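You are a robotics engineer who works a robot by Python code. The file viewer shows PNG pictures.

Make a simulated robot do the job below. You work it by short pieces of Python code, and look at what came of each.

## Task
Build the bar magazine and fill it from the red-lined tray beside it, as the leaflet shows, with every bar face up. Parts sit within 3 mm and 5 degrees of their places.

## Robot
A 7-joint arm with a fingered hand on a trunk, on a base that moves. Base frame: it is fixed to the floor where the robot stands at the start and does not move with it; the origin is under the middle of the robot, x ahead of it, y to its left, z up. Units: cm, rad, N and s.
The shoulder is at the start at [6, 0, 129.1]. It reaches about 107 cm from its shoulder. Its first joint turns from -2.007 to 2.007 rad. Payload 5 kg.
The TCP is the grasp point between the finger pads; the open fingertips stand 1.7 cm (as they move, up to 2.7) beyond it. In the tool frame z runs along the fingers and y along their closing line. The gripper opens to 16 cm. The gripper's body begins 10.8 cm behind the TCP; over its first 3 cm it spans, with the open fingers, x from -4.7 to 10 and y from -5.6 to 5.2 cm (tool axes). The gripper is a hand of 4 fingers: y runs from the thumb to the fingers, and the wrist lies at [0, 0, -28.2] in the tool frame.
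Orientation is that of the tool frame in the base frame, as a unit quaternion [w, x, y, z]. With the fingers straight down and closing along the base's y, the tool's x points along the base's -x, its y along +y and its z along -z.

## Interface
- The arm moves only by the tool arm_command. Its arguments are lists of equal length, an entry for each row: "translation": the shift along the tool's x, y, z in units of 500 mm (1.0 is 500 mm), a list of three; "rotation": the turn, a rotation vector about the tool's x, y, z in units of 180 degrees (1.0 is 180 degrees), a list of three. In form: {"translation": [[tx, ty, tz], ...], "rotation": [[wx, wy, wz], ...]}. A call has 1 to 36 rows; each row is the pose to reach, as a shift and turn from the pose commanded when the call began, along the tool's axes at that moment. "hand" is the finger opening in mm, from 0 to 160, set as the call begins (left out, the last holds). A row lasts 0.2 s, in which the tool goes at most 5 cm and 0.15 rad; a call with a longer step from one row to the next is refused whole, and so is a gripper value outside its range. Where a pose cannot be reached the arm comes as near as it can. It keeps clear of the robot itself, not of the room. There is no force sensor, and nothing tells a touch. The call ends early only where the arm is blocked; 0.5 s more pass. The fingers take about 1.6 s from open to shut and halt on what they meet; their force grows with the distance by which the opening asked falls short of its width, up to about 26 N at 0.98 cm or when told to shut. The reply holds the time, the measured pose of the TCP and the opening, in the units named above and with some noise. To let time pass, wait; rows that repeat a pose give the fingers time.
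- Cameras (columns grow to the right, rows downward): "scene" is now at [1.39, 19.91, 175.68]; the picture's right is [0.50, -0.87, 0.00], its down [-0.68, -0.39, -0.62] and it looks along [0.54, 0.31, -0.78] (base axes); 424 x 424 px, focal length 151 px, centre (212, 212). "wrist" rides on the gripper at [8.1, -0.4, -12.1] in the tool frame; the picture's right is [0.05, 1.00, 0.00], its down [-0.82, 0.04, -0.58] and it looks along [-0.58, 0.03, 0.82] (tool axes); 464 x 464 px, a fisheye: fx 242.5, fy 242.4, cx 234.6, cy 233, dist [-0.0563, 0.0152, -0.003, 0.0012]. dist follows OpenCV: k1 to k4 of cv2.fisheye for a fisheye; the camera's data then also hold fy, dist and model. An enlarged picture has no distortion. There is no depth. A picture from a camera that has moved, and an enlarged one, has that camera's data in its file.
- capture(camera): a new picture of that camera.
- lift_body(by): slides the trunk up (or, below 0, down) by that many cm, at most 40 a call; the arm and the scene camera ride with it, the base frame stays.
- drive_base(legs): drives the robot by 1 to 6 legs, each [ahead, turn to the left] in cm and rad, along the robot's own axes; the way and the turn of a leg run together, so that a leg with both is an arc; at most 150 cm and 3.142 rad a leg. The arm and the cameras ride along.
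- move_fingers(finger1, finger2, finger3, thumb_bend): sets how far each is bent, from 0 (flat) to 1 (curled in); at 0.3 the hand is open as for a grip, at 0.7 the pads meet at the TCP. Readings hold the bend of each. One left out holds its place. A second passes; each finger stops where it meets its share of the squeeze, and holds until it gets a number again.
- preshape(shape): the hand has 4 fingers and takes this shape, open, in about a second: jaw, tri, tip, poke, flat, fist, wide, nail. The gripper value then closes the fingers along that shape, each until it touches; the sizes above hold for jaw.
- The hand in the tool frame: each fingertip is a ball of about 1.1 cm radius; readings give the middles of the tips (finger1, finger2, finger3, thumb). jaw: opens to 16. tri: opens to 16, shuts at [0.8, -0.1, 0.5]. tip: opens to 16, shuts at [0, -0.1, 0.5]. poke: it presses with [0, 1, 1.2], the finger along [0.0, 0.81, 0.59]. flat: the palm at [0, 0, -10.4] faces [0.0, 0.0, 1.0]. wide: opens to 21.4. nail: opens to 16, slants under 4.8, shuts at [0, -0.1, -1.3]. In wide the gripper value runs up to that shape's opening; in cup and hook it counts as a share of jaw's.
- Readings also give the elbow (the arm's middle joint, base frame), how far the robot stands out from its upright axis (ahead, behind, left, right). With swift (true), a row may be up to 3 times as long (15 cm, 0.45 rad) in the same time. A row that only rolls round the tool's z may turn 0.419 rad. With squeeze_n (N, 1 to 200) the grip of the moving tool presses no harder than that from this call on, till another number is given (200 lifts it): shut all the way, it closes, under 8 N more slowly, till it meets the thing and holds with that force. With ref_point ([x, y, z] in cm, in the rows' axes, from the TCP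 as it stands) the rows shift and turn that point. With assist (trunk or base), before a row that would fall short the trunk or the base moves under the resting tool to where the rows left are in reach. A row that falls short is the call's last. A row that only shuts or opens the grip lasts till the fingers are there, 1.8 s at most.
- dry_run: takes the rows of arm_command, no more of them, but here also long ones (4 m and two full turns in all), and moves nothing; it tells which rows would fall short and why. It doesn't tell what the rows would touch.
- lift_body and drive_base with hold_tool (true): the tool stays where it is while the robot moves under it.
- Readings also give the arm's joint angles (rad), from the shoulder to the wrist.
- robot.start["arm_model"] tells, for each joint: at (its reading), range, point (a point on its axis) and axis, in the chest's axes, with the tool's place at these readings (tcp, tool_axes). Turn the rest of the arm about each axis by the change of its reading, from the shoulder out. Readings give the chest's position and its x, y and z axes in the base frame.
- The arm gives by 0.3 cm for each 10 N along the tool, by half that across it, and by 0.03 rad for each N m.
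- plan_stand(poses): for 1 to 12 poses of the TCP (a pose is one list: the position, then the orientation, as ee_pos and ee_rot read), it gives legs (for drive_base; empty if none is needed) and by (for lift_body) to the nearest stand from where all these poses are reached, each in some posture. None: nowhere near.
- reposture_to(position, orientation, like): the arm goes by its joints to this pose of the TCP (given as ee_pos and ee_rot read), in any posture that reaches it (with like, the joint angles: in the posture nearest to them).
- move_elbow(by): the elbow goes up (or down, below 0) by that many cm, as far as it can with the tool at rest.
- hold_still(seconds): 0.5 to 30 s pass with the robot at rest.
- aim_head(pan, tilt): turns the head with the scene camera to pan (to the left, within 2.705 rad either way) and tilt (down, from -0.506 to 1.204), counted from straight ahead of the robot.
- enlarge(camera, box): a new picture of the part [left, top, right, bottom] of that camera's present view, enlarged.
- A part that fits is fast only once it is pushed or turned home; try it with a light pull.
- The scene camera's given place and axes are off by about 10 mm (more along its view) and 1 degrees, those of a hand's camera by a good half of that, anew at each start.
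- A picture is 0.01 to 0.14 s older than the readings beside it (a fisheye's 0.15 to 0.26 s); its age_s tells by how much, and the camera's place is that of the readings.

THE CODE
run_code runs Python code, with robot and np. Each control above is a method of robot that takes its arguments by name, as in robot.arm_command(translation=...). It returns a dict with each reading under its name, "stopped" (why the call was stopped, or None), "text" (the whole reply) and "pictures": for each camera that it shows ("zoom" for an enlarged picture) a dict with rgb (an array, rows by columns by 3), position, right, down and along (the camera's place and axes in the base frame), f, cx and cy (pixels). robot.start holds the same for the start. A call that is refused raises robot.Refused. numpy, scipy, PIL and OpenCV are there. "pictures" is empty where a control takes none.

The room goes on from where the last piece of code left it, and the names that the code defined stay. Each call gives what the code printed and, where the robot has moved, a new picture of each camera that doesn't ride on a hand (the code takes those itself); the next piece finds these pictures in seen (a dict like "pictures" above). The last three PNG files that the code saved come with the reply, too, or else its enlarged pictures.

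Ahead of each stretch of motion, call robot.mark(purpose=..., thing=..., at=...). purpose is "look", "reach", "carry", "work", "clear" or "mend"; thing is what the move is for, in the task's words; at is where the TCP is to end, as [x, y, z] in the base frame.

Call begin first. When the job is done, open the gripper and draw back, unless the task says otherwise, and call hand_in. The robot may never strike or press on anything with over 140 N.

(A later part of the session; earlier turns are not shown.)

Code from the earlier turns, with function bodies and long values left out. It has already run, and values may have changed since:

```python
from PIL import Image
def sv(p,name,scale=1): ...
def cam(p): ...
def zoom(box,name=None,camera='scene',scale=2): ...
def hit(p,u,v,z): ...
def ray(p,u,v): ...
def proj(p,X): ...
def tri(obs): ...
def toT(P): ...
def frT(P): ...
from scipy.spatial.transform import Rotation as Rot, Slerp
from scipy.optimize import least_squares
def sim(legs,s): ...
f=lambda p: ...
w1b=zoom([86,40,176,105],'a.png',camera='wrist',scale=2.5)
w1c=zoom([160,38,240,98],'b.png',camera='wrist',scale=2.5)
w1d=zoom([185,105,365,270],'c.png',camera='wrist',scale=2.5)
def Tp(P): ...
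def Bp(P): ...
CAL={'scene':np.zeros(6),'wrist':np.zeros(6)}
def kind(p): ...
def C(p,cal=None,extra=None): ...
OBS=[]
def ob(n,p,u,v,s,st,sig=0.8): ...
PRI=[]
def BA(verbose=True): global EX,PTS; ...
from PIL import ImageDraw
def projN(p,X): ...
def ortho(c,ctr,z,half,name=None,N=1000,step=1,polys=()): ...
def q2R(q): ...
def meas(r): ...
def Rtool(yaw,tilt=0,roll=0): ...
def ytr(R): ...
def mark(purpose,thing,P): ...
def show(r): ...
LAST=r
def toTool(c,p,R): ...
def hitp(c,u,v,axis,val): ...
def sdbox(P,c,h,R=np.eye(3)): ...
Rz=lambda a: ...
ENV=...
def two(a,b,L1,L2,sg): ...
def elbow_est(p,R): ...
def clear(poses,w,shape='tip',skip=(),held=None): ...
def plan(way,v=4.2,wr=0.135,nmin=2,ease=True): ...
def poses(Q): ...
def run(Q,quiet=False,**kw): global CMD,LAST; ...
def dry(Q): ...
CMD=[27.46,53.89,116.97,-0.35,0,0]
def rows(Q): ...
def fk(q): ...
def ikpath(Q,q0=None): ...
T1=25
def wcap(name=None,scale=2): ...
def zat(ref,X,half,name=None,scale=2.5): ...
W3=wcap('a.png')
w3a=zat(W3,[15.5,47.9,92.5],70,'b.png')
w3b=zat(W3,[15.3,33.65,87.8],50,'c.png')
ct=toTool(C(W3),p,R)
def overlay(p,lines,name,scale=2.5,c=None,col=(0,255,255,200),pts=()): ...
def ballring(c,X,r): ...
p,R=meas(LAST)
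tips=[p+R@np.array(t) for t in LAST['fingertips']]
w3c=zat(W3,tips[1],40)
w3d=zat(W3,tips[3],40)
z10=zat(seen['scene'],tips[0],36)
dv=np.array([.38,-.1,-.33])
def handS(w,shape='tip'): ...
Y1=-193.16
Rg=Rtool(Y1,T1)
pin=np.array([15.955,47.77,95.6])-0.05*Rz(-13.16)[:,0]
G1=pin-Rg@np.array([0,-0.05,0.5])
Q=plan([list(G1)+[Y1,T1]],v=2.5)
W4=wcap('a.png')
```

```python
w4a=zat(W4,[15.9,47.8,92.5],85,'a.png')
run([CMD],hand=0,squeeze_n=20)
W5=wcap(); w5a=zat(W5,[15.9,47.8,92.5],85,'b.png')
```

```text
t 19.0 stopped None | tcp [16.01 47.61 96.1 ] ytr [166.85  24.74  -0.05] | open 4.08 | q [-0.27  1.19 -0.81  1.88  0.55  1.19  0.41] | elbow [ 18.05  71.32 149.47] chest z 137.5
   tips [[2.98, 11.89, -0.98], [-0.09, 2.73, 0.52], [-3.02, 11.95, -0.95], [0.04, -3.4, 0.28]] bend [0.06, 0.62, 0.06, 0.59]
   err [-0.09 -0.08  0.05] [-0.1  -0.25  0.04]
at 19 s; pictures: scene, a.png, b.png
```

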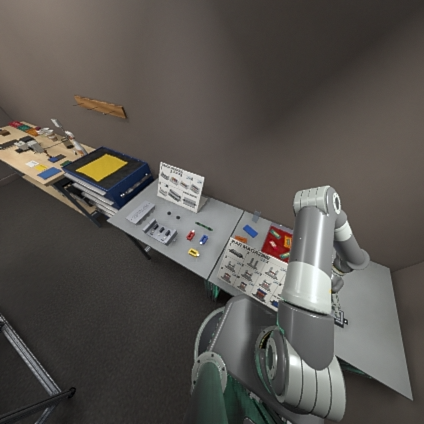

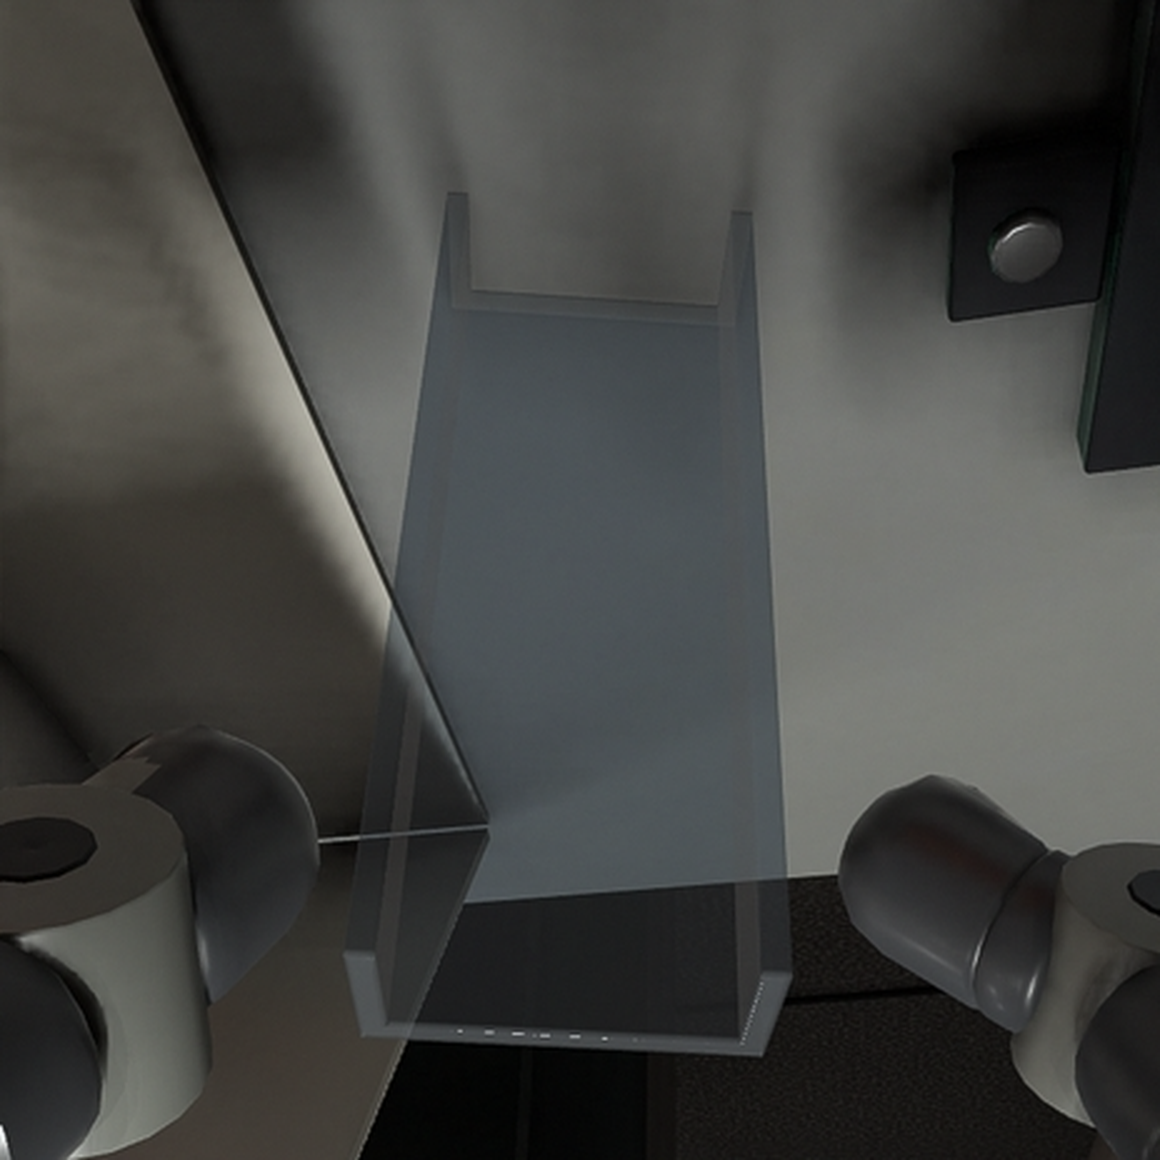

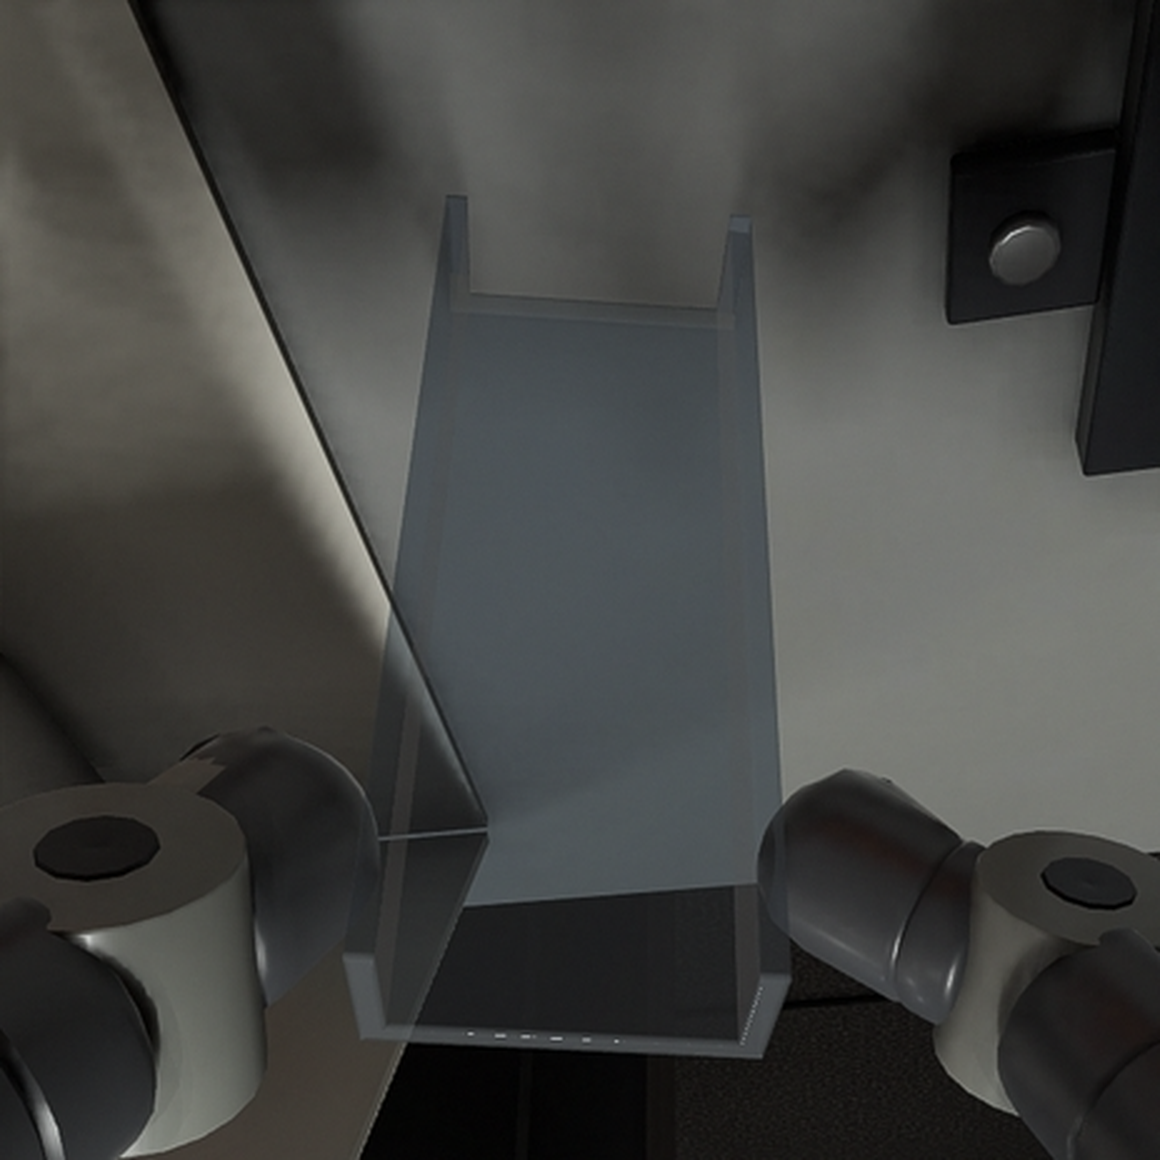

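```python
for n,u,v in [('c1bFL',447,192),('c1bFR',752,212),('c1bWL',451,309),('c1bWR',736,328),('c1tFL',344,951),('c1tFR',792,974),('c1tWL',362,1034),('c1tWR',763,1056),('scrL',1028,245)]: ob(n,w4a,u,v,2.5,'W4')
OBS[:]=[o for o in OBS if not (o[0]=='plBL' and o[5]=='S1') and o[0]!='g1a']
BA()
for n in PTS:
    if n[:2] in('c1','sc','fl','pl'): print(n,PTS[n])
MC=(PTS['scrL']+PTS['scrR'])/2; d=PTS['scrL']-PTS['scrR']; MY=np.degrees(np.arctan2(-d[0],d[1])); print(MC,MY)
# channel frame: origin at bottom, middle of the web's outer face; x toward the flange tips; z up
o1=np.mean([PTS[k] for k in('c1bWL','c1bWR')],0); d=sum(PTS['c1'+a+b+'L']-PTS['c1'+a+b+'R'] for a in 'tb' for b in 'WF')/4; y1=np.degrees(np.arctan2(-d[0],d[1])); print(o1,y1,np.linalg.norm(d),PTS['c1tFL']-PTS['c1bFL'],np.linalg.norm(PTS['c1tFL']-PTS['c1tWL']))
pg,Rg=np.array(CMD[:3]),Rtool(*CMD[3:])
CHt=(Rg.T@(o1-pg),Rg.T@Rz(y1))   # channel in the commanded tool frame
def tool_for(o,Ro,rel):
    R=Ro@rel[1].T; p=o-R@rel[0]; a=ytr(R); a[0]+=360*np.round((CMD[3]-a[0])/360); return list(p)+list(a)
slotR=np.array([MC[0],MC[1],0])+Rz(MY)@[0,-4.88,0]
hov=tool_for(slotR+[0,0,88.1],Rz(MY+90),CHt); print(hov)
held=np.array([list(CHt[0]+CHt[1]@[x,y,z])+[.2] for x in(.2,1.6) for y in(-2,2) for z in (.2,6)])
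Q=plan([[CMD[0],CMD[1]-.5,CMD[2]+3,Y1,T1],[16.0,41,CMD[2]+5.3,Y1+25,T1],[hov[0],hov[1]+.6,hov[2]+1.5,hov[3]-8,T1],hov],v=3.5)
print(len(Q),clear(poses(Q[1:]),4.1,skip=('ch1',),held=held)); dry(Q)
```

```text
rms 0.42674737085487957
scene [0.92 0.8  0.39] [0.14 0.12 0.49] sd [0.26 0.38 0.37] [0.12 0.15 0.14]
wrist [0.11 0.34 0.14] [ 0.14  0.04 -0.31] sd [0.06 0.3  0.29] [0.1  0.13 0.12]
c1bFL [17.33 49.68 84.92]
c1bFR [16.34 45.44 84.93]
c1bWL [15.56 50.1  84.93]
c1bWR [14.56 45.84 84.93]
c1tFL [17.33 49.68 97.37]
c1tFR [16.34 45.45 97.38]
c1tWL [15.58 50.09 97.37]
c1tWR [14.58 45.85 97.39]
flBL [17.42 38.01 87.34]
flBR [17.52 28.95 87.52]
flFL [13.77 37.98 87.24]
flFR [13.85 28.93 87.42]
plBL [19.51 40.46 85.76]
plBR [19.62 26.47 85.75]
scrL [15.57 41.66 85.51]
scrR [15.68 25.18 85.52]
[15.63 33.42 85.51] 0.38379446464030464
[15.06 47.97 84.93] -13.236811436682613 4.355036175095333 [ 0.   -0.01 12.45] 1.8015064790472326
[np.float64(15.69437588426187), np.float64(29.61647586033652), np.float64(99.22589863869979), np.float64(-89.53939409867709), np.float64(24.999999999999996), np.float64(6.3611093629270335e-15)]
17 {'table': (3.1, 15, 84), 'leaflet': (2.2, 0, 60), 'mag': (0.6, 15, 84)}
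every row is in reach
fingertips at the last pose, as now bent (base frame): [[90.2, 25.4, 98.9], [82.3, 19.6, 98.8], [91.7, 20.2, 101.5], [76.4, 18.0, 98.9]]
at 19 s; pictures: scene
```

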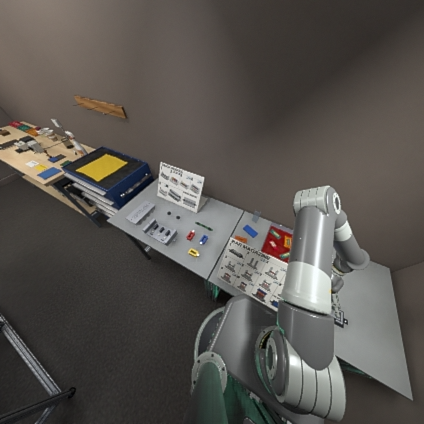

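```python
mark('carry','clear channel to the right slot of the base',np.array(hov[:3])-[0,0,2.3])
run(Q)
W6=wcap('a.png'); w6a=zat(W6,slotR+[0,1,87.8],40,'b.png'); w6b=zat(W6,slotR+[0,1.5,92],115,'c.png')
```

```text
t 22.9 stopped None | tcp [15.63 29.54 99.28] ytr [-89.45  25.11   0.35] | open 4.03 | q [ 0.11  0.87 -0.52  2.18  0.18 -0.03 -0.6 ] | elbow [ 13.06  59.08 159.94] chest z 137.72
   tips [[2.99, 9.51, 0.45], [-0.09, 2.73, 0.52], [-3.05, 9.36, 0.53], [-0.06, -3.3, 0.29]] bend [0.27, 0.62, 0.27, 0.59]
   err [-0.07 -0.08  0.05] [-0.11  0.32 -0.06]
at 23 s; pictures: scene, a.png, b.png, c.png
```

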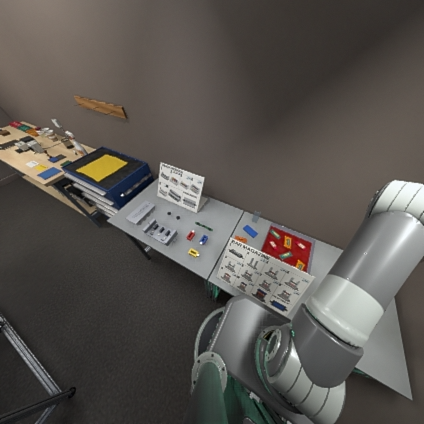

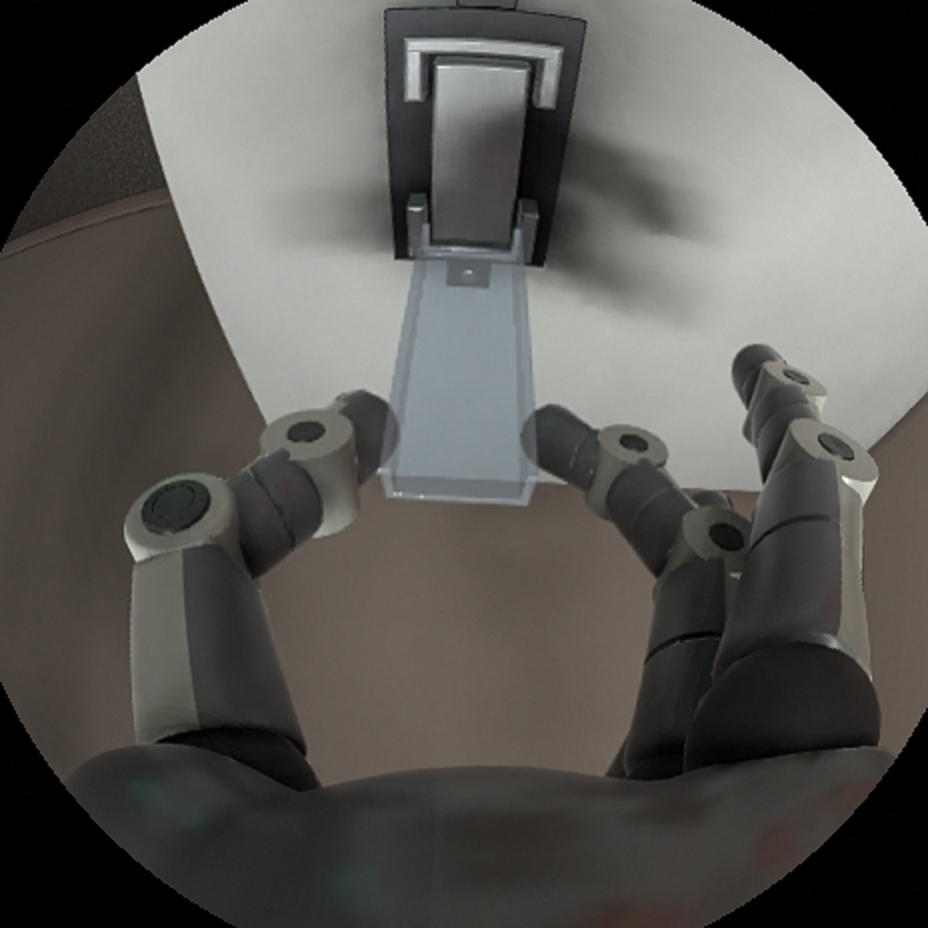

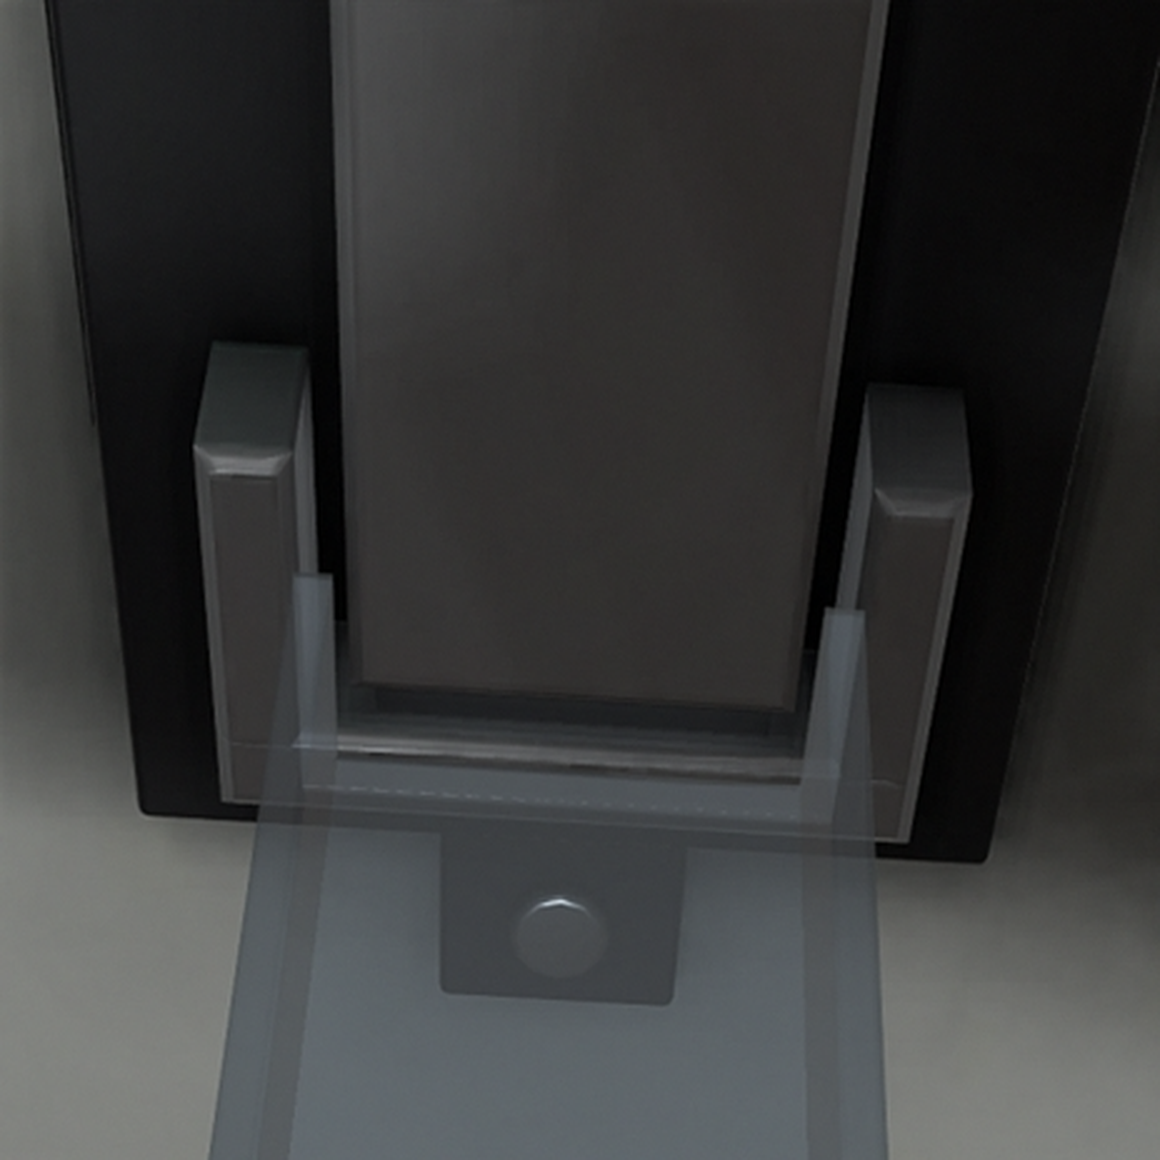

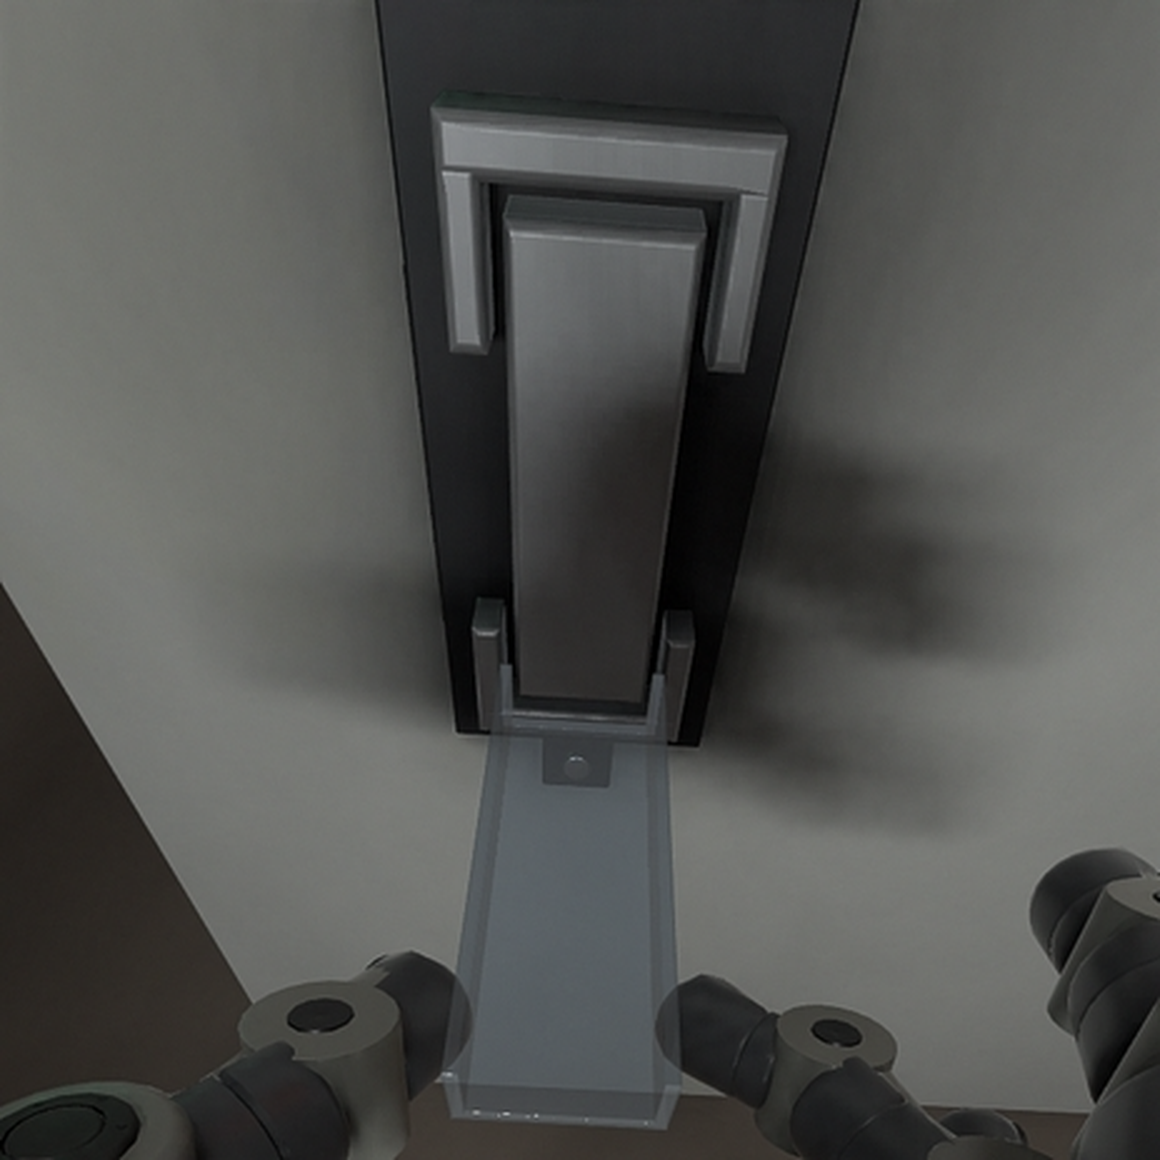

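```python
def magpt(m,n):
    cx,cy,yw,zp,zc,W,Wi,L,Le=m
    k,s,e=n.split('_')[1:]; sx=1 if s=='B' else -1; sy=1 if e=='L' else -1
    x,y,z=dict(bo=(W,Le,zp),bi=(Wi,Le,zp),co=(W,Le,zc),ci=(Wi,Le,zc),oc=(W,L,zc),ob=(W,L,zp))[k]
    return np.array([cx,cy,0])+Rz(yw)@[sx*x,sy*y,z]
MAG=np.array([15.63,33.42,.38,85.75,87.3,2.95,2.22,5.68,2.7])
for p,s,st,L in [(w6a,2.5,'W6',dict(bo_F_R=(213,341),bi_F_R=(307,346),co_F_R=(193,446),ci_F_R=(292,451),bi_B_R=(868,382),bo_B_R=(962,388),ci_B_R=(875,488),co_B_R=(972,494),oc_F_R=(220,800),oc_B_R=(910,843))),
  (w6b,2.5,'W6',dict(oc_F_L=(430,108),oc_B_L=(787,135),co_F_L=(449,352),ci_F_L=(490,354),ci_B_L=(708,371),co_B_L=(744,374))),
  (w3b,2.5,'W3',dict(bo_B_R=(681,383),bi_B_R=(657,440),co_B_R=(718,429),ci_B_R=(694,487),ci_F_R=(560,775),co_F_R=(546,811),oc_B_R=(964,385),oc_F_R=(733,784),oc_B_L=(101,545),oc_F_L=(58,882),co_B_L=(311,507),ci_B_L=(302,561),ci_F_L=(232,825),co_F_L=(225,858),bo_B_L=(292,460),ob_B_L=(89,496),ob_B_R=(917,338))),
  (w1b,2.5,'W1',dict(co_F_R=(467,518),ci_F_R=(479,571),bo_F_R=(507,543),bi_F_R=(517,587),ci_B_R=(556,850),co_B_R=(565,895),bo_B_R=(598,897),oc_F_R=(311,509),oc_B_R=(431,885),oc_F_L=(888,544),oc_B_L=(943,914),co_F_L=(734,534),ci_F_L=(743,586),ci_B_L=(801,865),co_B_L=(808,908)))]:
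    for k,(u,v) in L.items(): ob('m_'+k,p,u,v,s,st)
ob('scrR',w6a,561,937,2.5,'W6',2); ob('plBR',w6a,987,863,2.5,'W6',2)
from scipy.sparse import lil_matrix
def BA(verbose=True):
    global PTS,EX,MAG
    names=sorted({o[0] for o in OBS if o[0][:2]!='m_'}); sts=sorted({o[5] for o in OBS})
    X0=[PTS[n] if n in PTS else tri([(C(o[1]),o[2],o[3]) for o in OBS if o[0]==n])[0] for n in names]
    x0=np.concatenate([CAL['scene'],CAL['wrist'],MAG,np.ravel([EX.get(s,np.zeros(6)) for s in sts]),np.ravel(X0)])
    G={}
    for i,o in enumerate(OBS): G.setdefault(id(o[1]),[]).append(i)
    UV=np.array([[o[2],o[3]] for o in OBS]); SG=np.array([[o[4]] for o in OBS]); mn={o[0] for o in OBS if o[0][:2]=='m_'}
    def unpack(x):
        cal={'scene':x[:6],'wrist':x[6:12]}; ex={s:x[21+6*i:27+6*i] for i,s in enumerate(sts)}
        P={n:x[21+6*len(sts)+3*i:24+6*len(sts)+3*i] for i,n in enumerate(names)}
        for n in mn: P[n]=magpt(x[12:21],n)
        return cal,ex,P
    def res(x):
        cal,ex,P=unpack(x); E=np.zeros((len(OBS),2))
        for I in G.values():
            o=OBS[I[0]]; E[I]=projN(C(o[1],cal,ex[o[5]]),np.array([P[OBS[i][0]] for i in I]))
        R=list(((E-UV)/SG).ravel())
        R+=list(cal['scene']/[.6,.6,1.0,.011,.011,.011])+list(cal['wrist']/[.35,.35,.55,.006,.006,.006])
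        for s in sts: R+=list(ex[s]/([.04,.04,.04,.001,.001,.001] if s[0]=='W' else [.1,.1,.1,.001,.001,.001]))
        for f in PRI: R+=list(f(P))
        return np.array(R)
    s=least_squares(res,x0,loss='soft_l1',f_scale=2,x_scale='jac',max_nfev=8); cal,EX,PTS=unpack(s.x); CAL.update(cal); MAG=s.x[12:21].copy()
    r=res(s.x); sd=np.sqrt(np.diag(np.linalg.pinv(s.jac.T@s.jac)))
    print('rms',np.sqrt(np.mean(r[:2*len(OBS)]**2)))
    for i,k in enumerate(CAL): print(k,CAL[k][:3],np.degrees(CAL[k][3:]),'sd',sd[6*i:6*i+3],np.degrees(sd[6*i+3:6*i+6]))
    print('MAG',MAG)
    for i,o in enumerate(OBS):
        if np.hypot(*r[2*i:2*i+2])>2.5: print('bad',o[0],o[5],r[2*i:2*i+2])
BA()
for k in EX: print(k,EX[k][:3],np.degrees(EX[k][3:]))
for n in ('c1bWL','c1bWR','c1tWL','scrL','scrR','trBL'): print(n,PTS[n])
w6c=zat(W6,slotR+[0,.9,95.7],85,'a.png')
w6d=zat(W6,slotR+[0,.9,100.3],45,'b.png')
```

```text
rms 0.560253788284266
scene [0.85 0.88 0.39] [0.16 0.14 0.47] sd [0.23 0.31 0.24] [0.12 0.14 0.13]
wrist [0.13 0.3  0.17] [ 0.12 -0.   -0.28] sd [0.03 0.17 0.13] [0.08 0.11 0.1 ]
MAG [15.6  33.42  0.48 85.78 87.24  2.98  2.24  5.72  2.7 ]
S0 [-0.05 -0.01 -0.02] [ 0.01  0.02 -0.03]
S1 [0.04 0.   0.01] [-0.01 -0.02  0.03]
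W0 [ 0. -0.  0.] [-0.   -0.   -0.01]
W1 [-0.    0.   -0.02] [0.02 0.03 0.08]
W3 [0.02 0.01 0.04] [-0.02  0.02  0.01]
W4 [-0.02 -0.01 -0.  ] [ 0.04 -0.01  0.01]
W6 [ 0.    0.   -0.01] [-0.   -0.02 -0.11]
c1bWL [15.54 50.1  84.86]
c1bWR [14.53 45.84 84.86]
c1tWL [15.55 50.09 97.3 ]
scrL [15.55 41.65 85.46]
scrR [15.66 25.17 85.46]
trBL [56.07 75.85 85.54]
at 23 s; pictures: a.png, b.png
```

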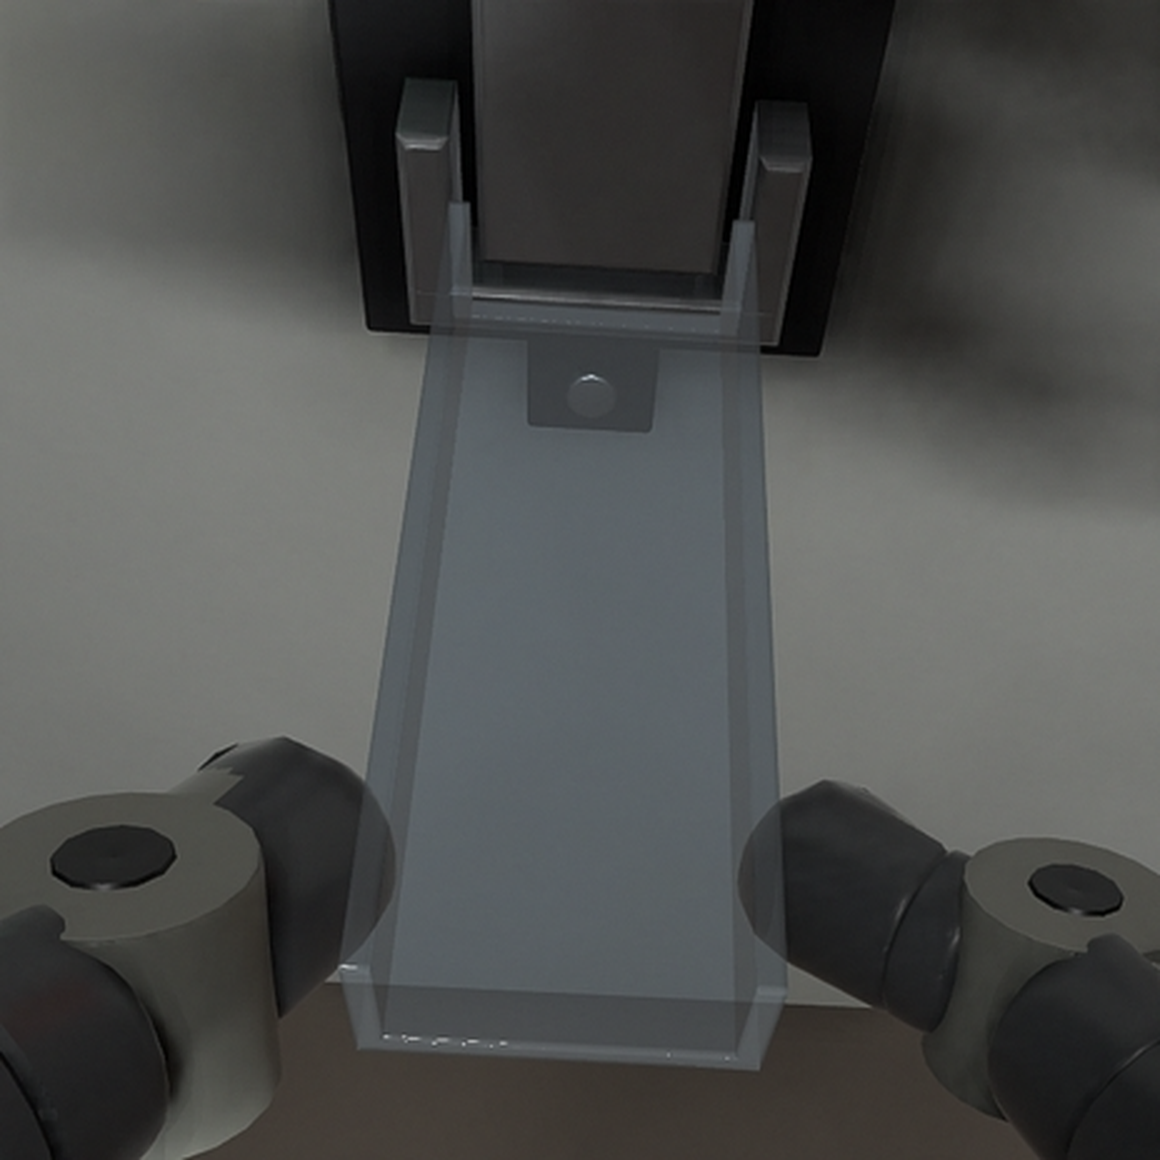

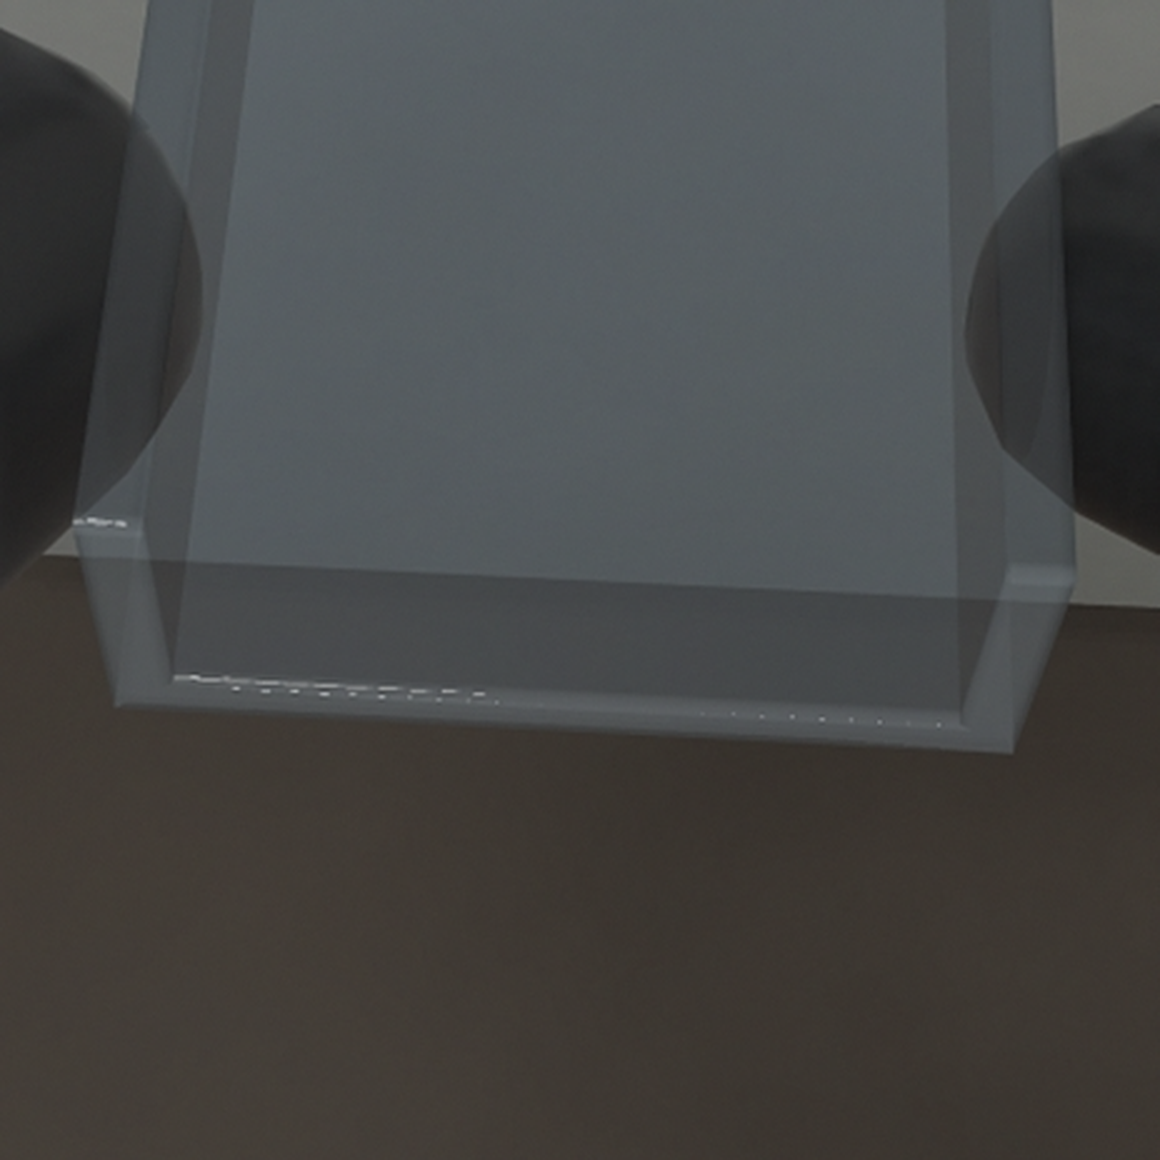

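```python
ZT=84.87
CW,CF,CH=4.36,1.80,12.45
def chpt(k):
    return np.array([CF if k[1]=='F' else 0,(CW/2-(.3 if k.endswith('i') else 0))*(1 if k[2]=='L' else -1),CH if k[0]=='t' else 0])
def fitpose(L,model,o0,R0,ex=None,sp=(1,.1)):
    cs={id(l[0]):C(l[0],extra=ex) for l in L}
    def f(x):
        R=Rot.from_rotvec(x[3:]).as_matrix()@R0
        return np.r_[np.ravel([projN(cs[id(p)],o0+x[:3]+R@model(k))-np.array([u,v])/s for p,s,k,u,v in L])/.6,x[:3]/sp[0],x[3:]/sp[1]]
    s=least_squares(f,np.zeros(6),loss='soft_l1',f_scale=2); sd=np.sqrt(np.diag(np.linalg.inv(s.jac.T@s.jac)))
    print('res px',(s.fun[:-6]*.6).round(1),'sd',sd[:3],np.degrees(sd[3:]))
    return o0+s.x[:3],Rot.from_rotvec(s.x[3:]).as_matrix()@R0
def chwire(o,R,h=CH):
    U=np.array([[CF,CW/2],[0,CW/2],[0,-CW/2],[CF,-CW/2],[CF,-CW/2+.3],[.3,-CW/2+.3],[.3,CW/2-.3],[CF,CW/2-.3],[CF,CW/2]])
    return [[o+R@[x,y,z] for x,y in U] for z in (0,h)]
def magw(x,y,z): return np.array([MAG[0],MAG[1],0])+Rz(MAG[2])@[x,y,z]
L=[(w6a,2.5,'bFL',294,572),(w6a,2.5,'bFR',865,610),(w6a,2.5,'bFLi',333,574),(w6a,2.5,'bFRi',824,607),(w6a,2.5,'bWL',303,784),(w6a,2.5,'bWR',836,822),
   (w6d,2.5,'tFL',73,525),(w6d,2.5,'tFR',1076,578),(w6d,2.5,'tWL',116,706),(w6d,2.5,'tWR',1014,753)]
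o,Ro=fitpose(L,chpt,slotR+[0,0,88.1],Rz(MY+90),EX['W6'])
LW=MAG[7]-(MAG[5]-MAG[6])-.055; print('web outer face at',LW)
print(o,'target',magw(0,-LW,88.1),'rot err',np.degrees(Rot.from_matrix(Ro@Rz(MAG[2]+90).T).as_rotvec()))
c=C(w6a,extra=EX['W6'])
overlay(w6a,chwire(o,Ro)+[(chwire(magw(0,-LW,87.24),Rz(MAG[2]+90))[0],(255,255,0,200))],'a.png',c=c)
ortho(C(w1b,extra=EX['W1']),MAG[:2],87.24,6.5,'b.png',step=0,polys=[chwire(magw(0,-LW,87.24),Rz(MAG[2]+90))[0],chwire(magw(0,LW,87.24),Rz(MAG[2]-90))[0]])
print(robot.capture(camera='wrist').keys())
```

```text
res px [-0.2 -0.1  0.4 -0.   0.   0.1  1.1  0.1  0.1  0.8 -1.3 -0.7 -0.1  0.3  0.5  0.2 -0.1 -0.2 -0.3 -0.6] sd [0.01 0.01 0.01] [0.06 0.03 0.11]
web outer face at 4.918004867934343
[15.66 28.55 88.19] target [15.65 28.51 88.1 ] rot err [ 0.4  -0.27 -0.03]
dict_keys(['stopped', 'text', 'taken', 'pictures'])
at 23 s; pictures: a.png, b.png
```

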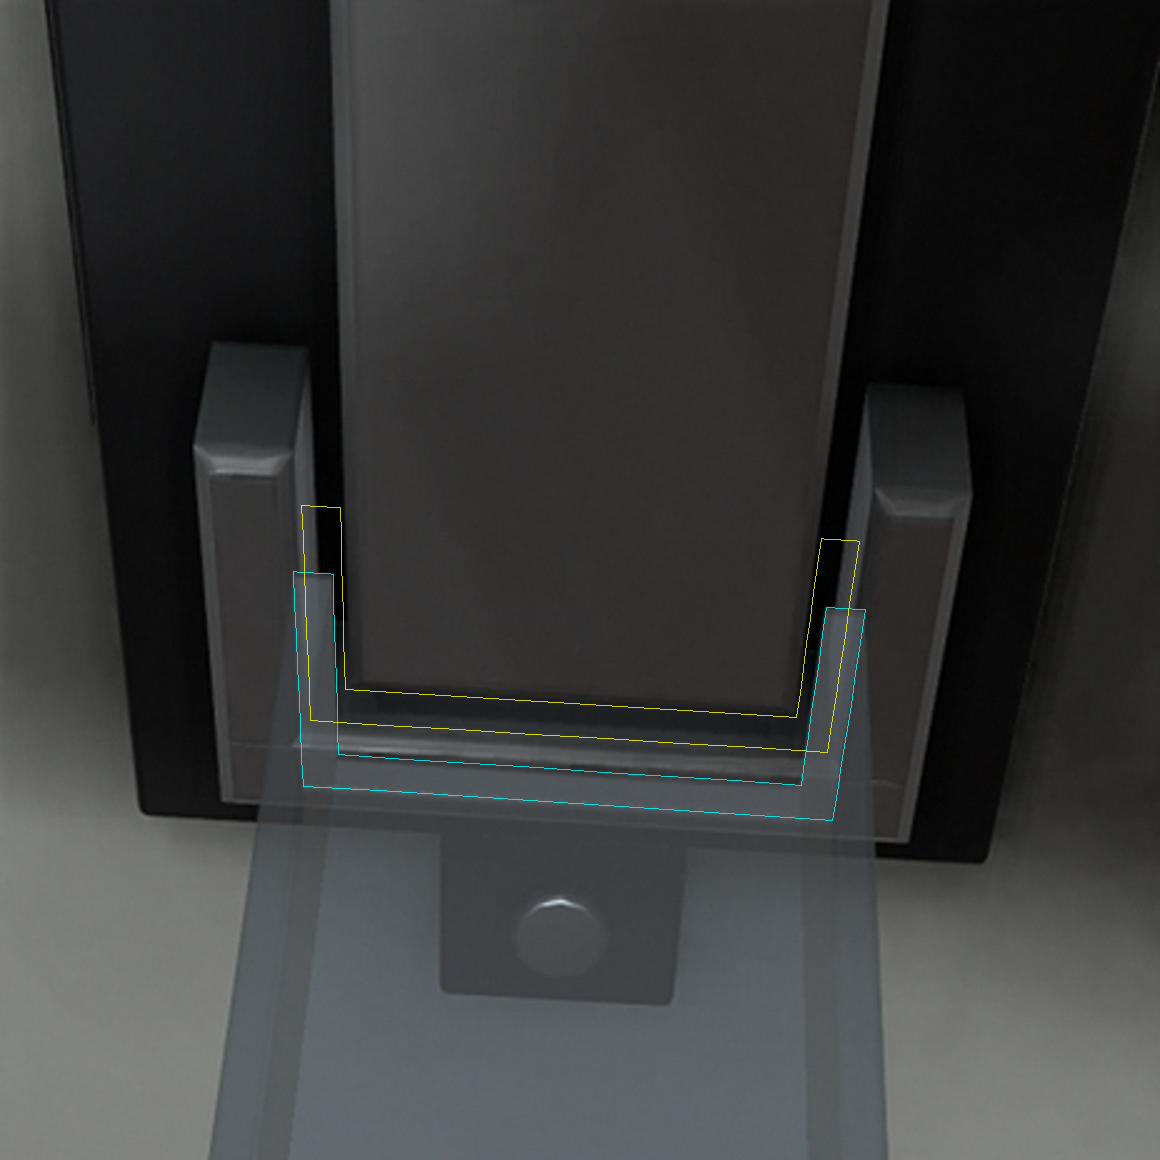

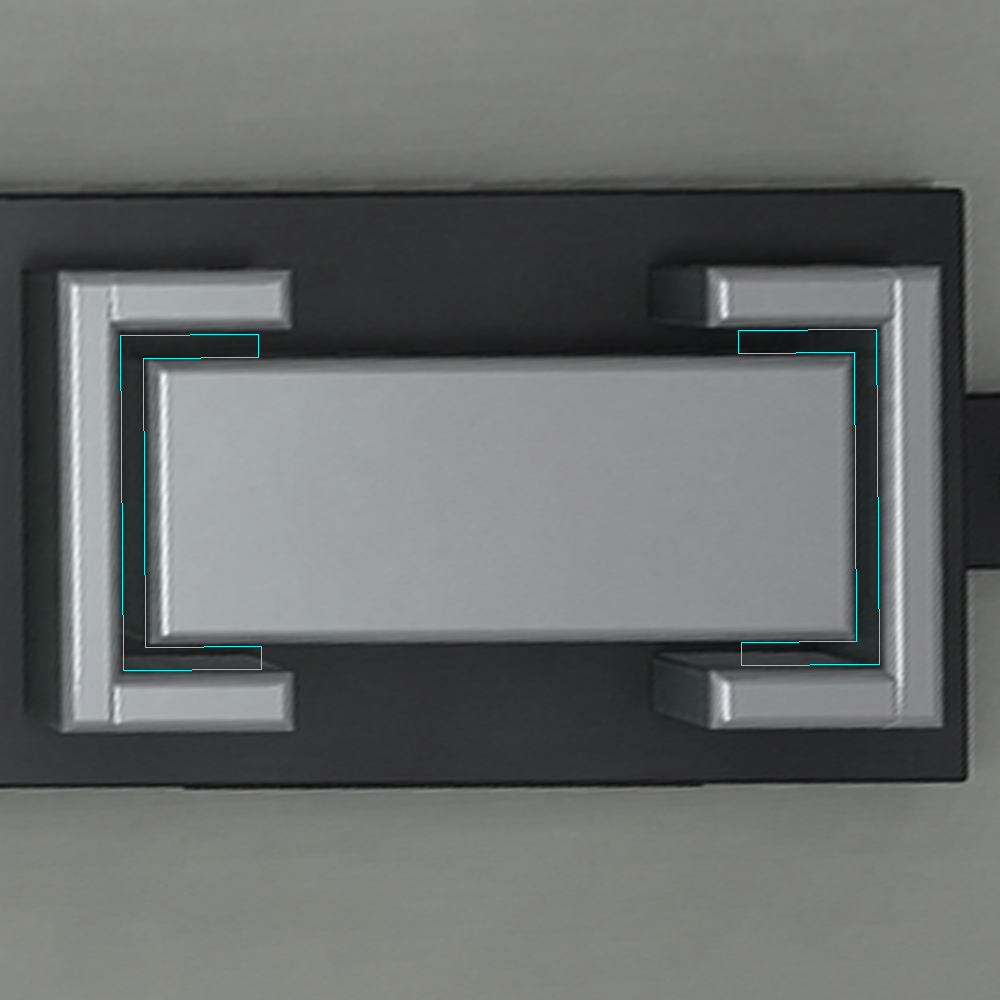

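```python
pg,Rg=np.array(CMD[:3]),Rtool(*CMD[3:])
CHt=(Rg.T@(o-pg),Rg.T@Ro)
a1=tool_for(magw(0,-LW,87.7),Rz(MAG[2]+90),CHt); a2=tool_for(magw(0,-LW,86.7),Rz(MAG[2]+90),CHt); print(np.array(a1),np.array(a2))
mark('work','push the clear channel into the right slot',np.array(a2[:3])-[0,0,1])
run([a1,list((np.array(a1)+a2)/2),a2])
def chk(half=40,name='a.png',e=-1):
    W=wcap(); w=zat(W,magw(0,e*(LW-1),86.8),half)
    p,R=np.array(CMD[:3]),Rtool(*CMD[3:]); oo=p+R@CHt[0]; print('expected foot',oo)
    overlay(w,chwire(oo,R@CHt[1])[:1],name); return W,w
W7,w7=chk(); w7b=zat(W7,magw(0,-LW+.9,99),45,'b.png',2)
```

```text
[ 15.73  29.65  98.73 -89.38  25.4    0.31] [ 15.73  29.65  97.73 -89.38  25.4    0.31]
t 23.9 stopped None | tcp [15.67 29.58 97.75] ytr [-89.59  25.49   0.04] | open 4.03 | q [ 0.11  0.91 -0.51  2.17  0.19 -0.07 -0.58] | elbow [ 13.78  58.94 158.65] chest z 137.72
   tips [[2.99, 9.51, 0.45], [-0.09, 2.73, 0.52], [-3.05, 9.36, 0.53], [-0.06, -3.3, 0.29]] bend [0.27, 0.62, 0.27, 0.59]
   err [-0.06 -0.08  0.02] [-0.09 -0.24 -0.09]
expected foot [15.65 28.51 86.7 ]
at 24 s; pictures: scene, a.png, b.png
```

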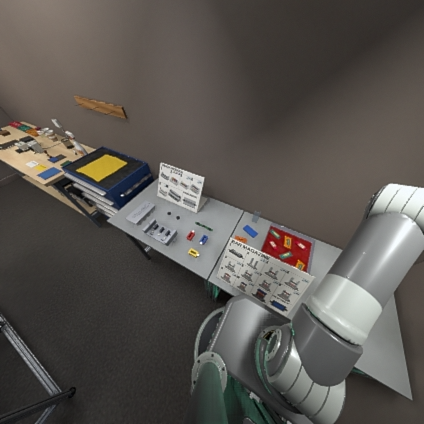

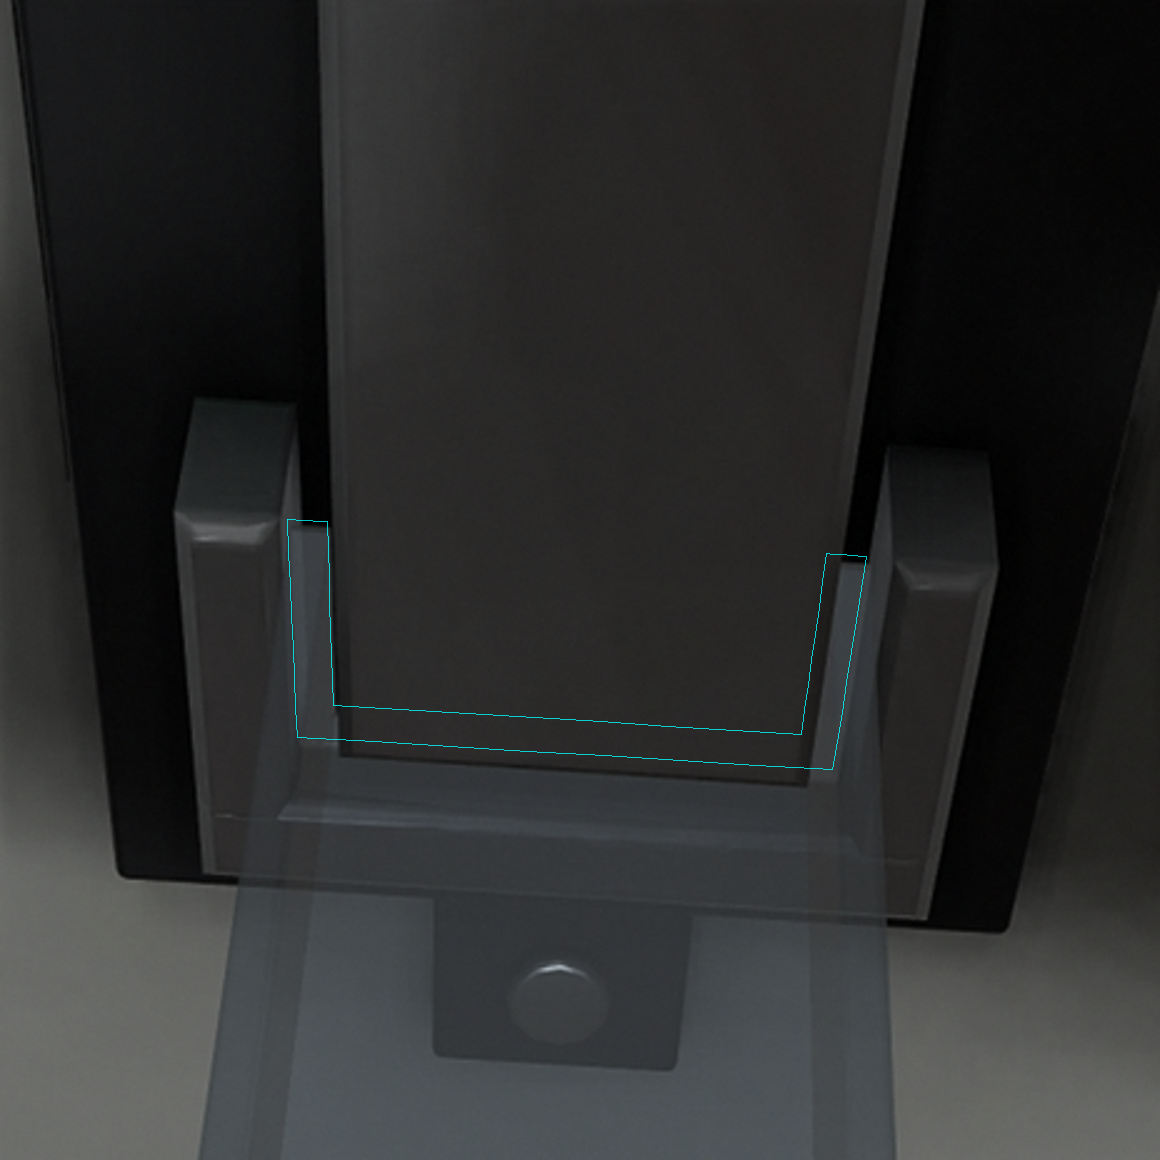

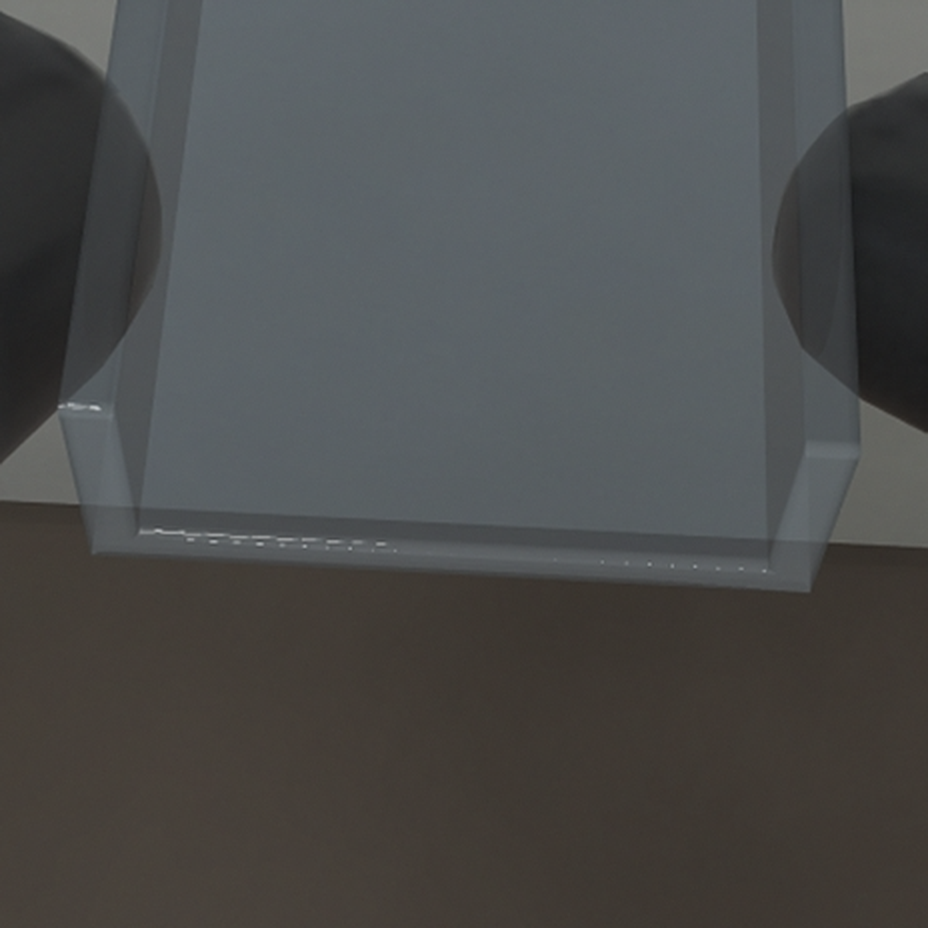

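```python
b=np.array(CMD)
run([b-[0,0,d,0,0,0] for d in (.5,.9,1.2,1.4)])
W8,w8=chk(); w8b=zat(W8,magw(0,-LW+.9,98.2),45)
overlay(w8b,chwire(magw(0,-LW,85.78),Rz(MAG[2]+90)),'b.png')
overlay(w8,chwire(magw(0,-LW,85.78),Rz(MAG[2]+90))[:1],'a.png')
```

```text
t 24.9 stopped None | tcp [15.78 29.73 96.87] ytr [-89.76  25.65   0.02] | open 4.07 | q [ 0.12  0.93 -0.5   2.15  0.2  -0.08 -0.57] | elbow [ 14.13  58.89 157.83] chest z 137.67
   tips [[2.99, 9.51, 0.45], [0.09, 2.85, 0.53], [-3.05, 9.36, 0.53], [-0.06, -3.3, 0.29]] bend [0.27, 0.62, 0.27, 0.59]
   err [0.04 0.08 0.54] [-0.25 -0.26 -0.25]
expected foot [15.65 28.51 85.3 ]
at 25 s; pictures: scene, b.png, a.png
```

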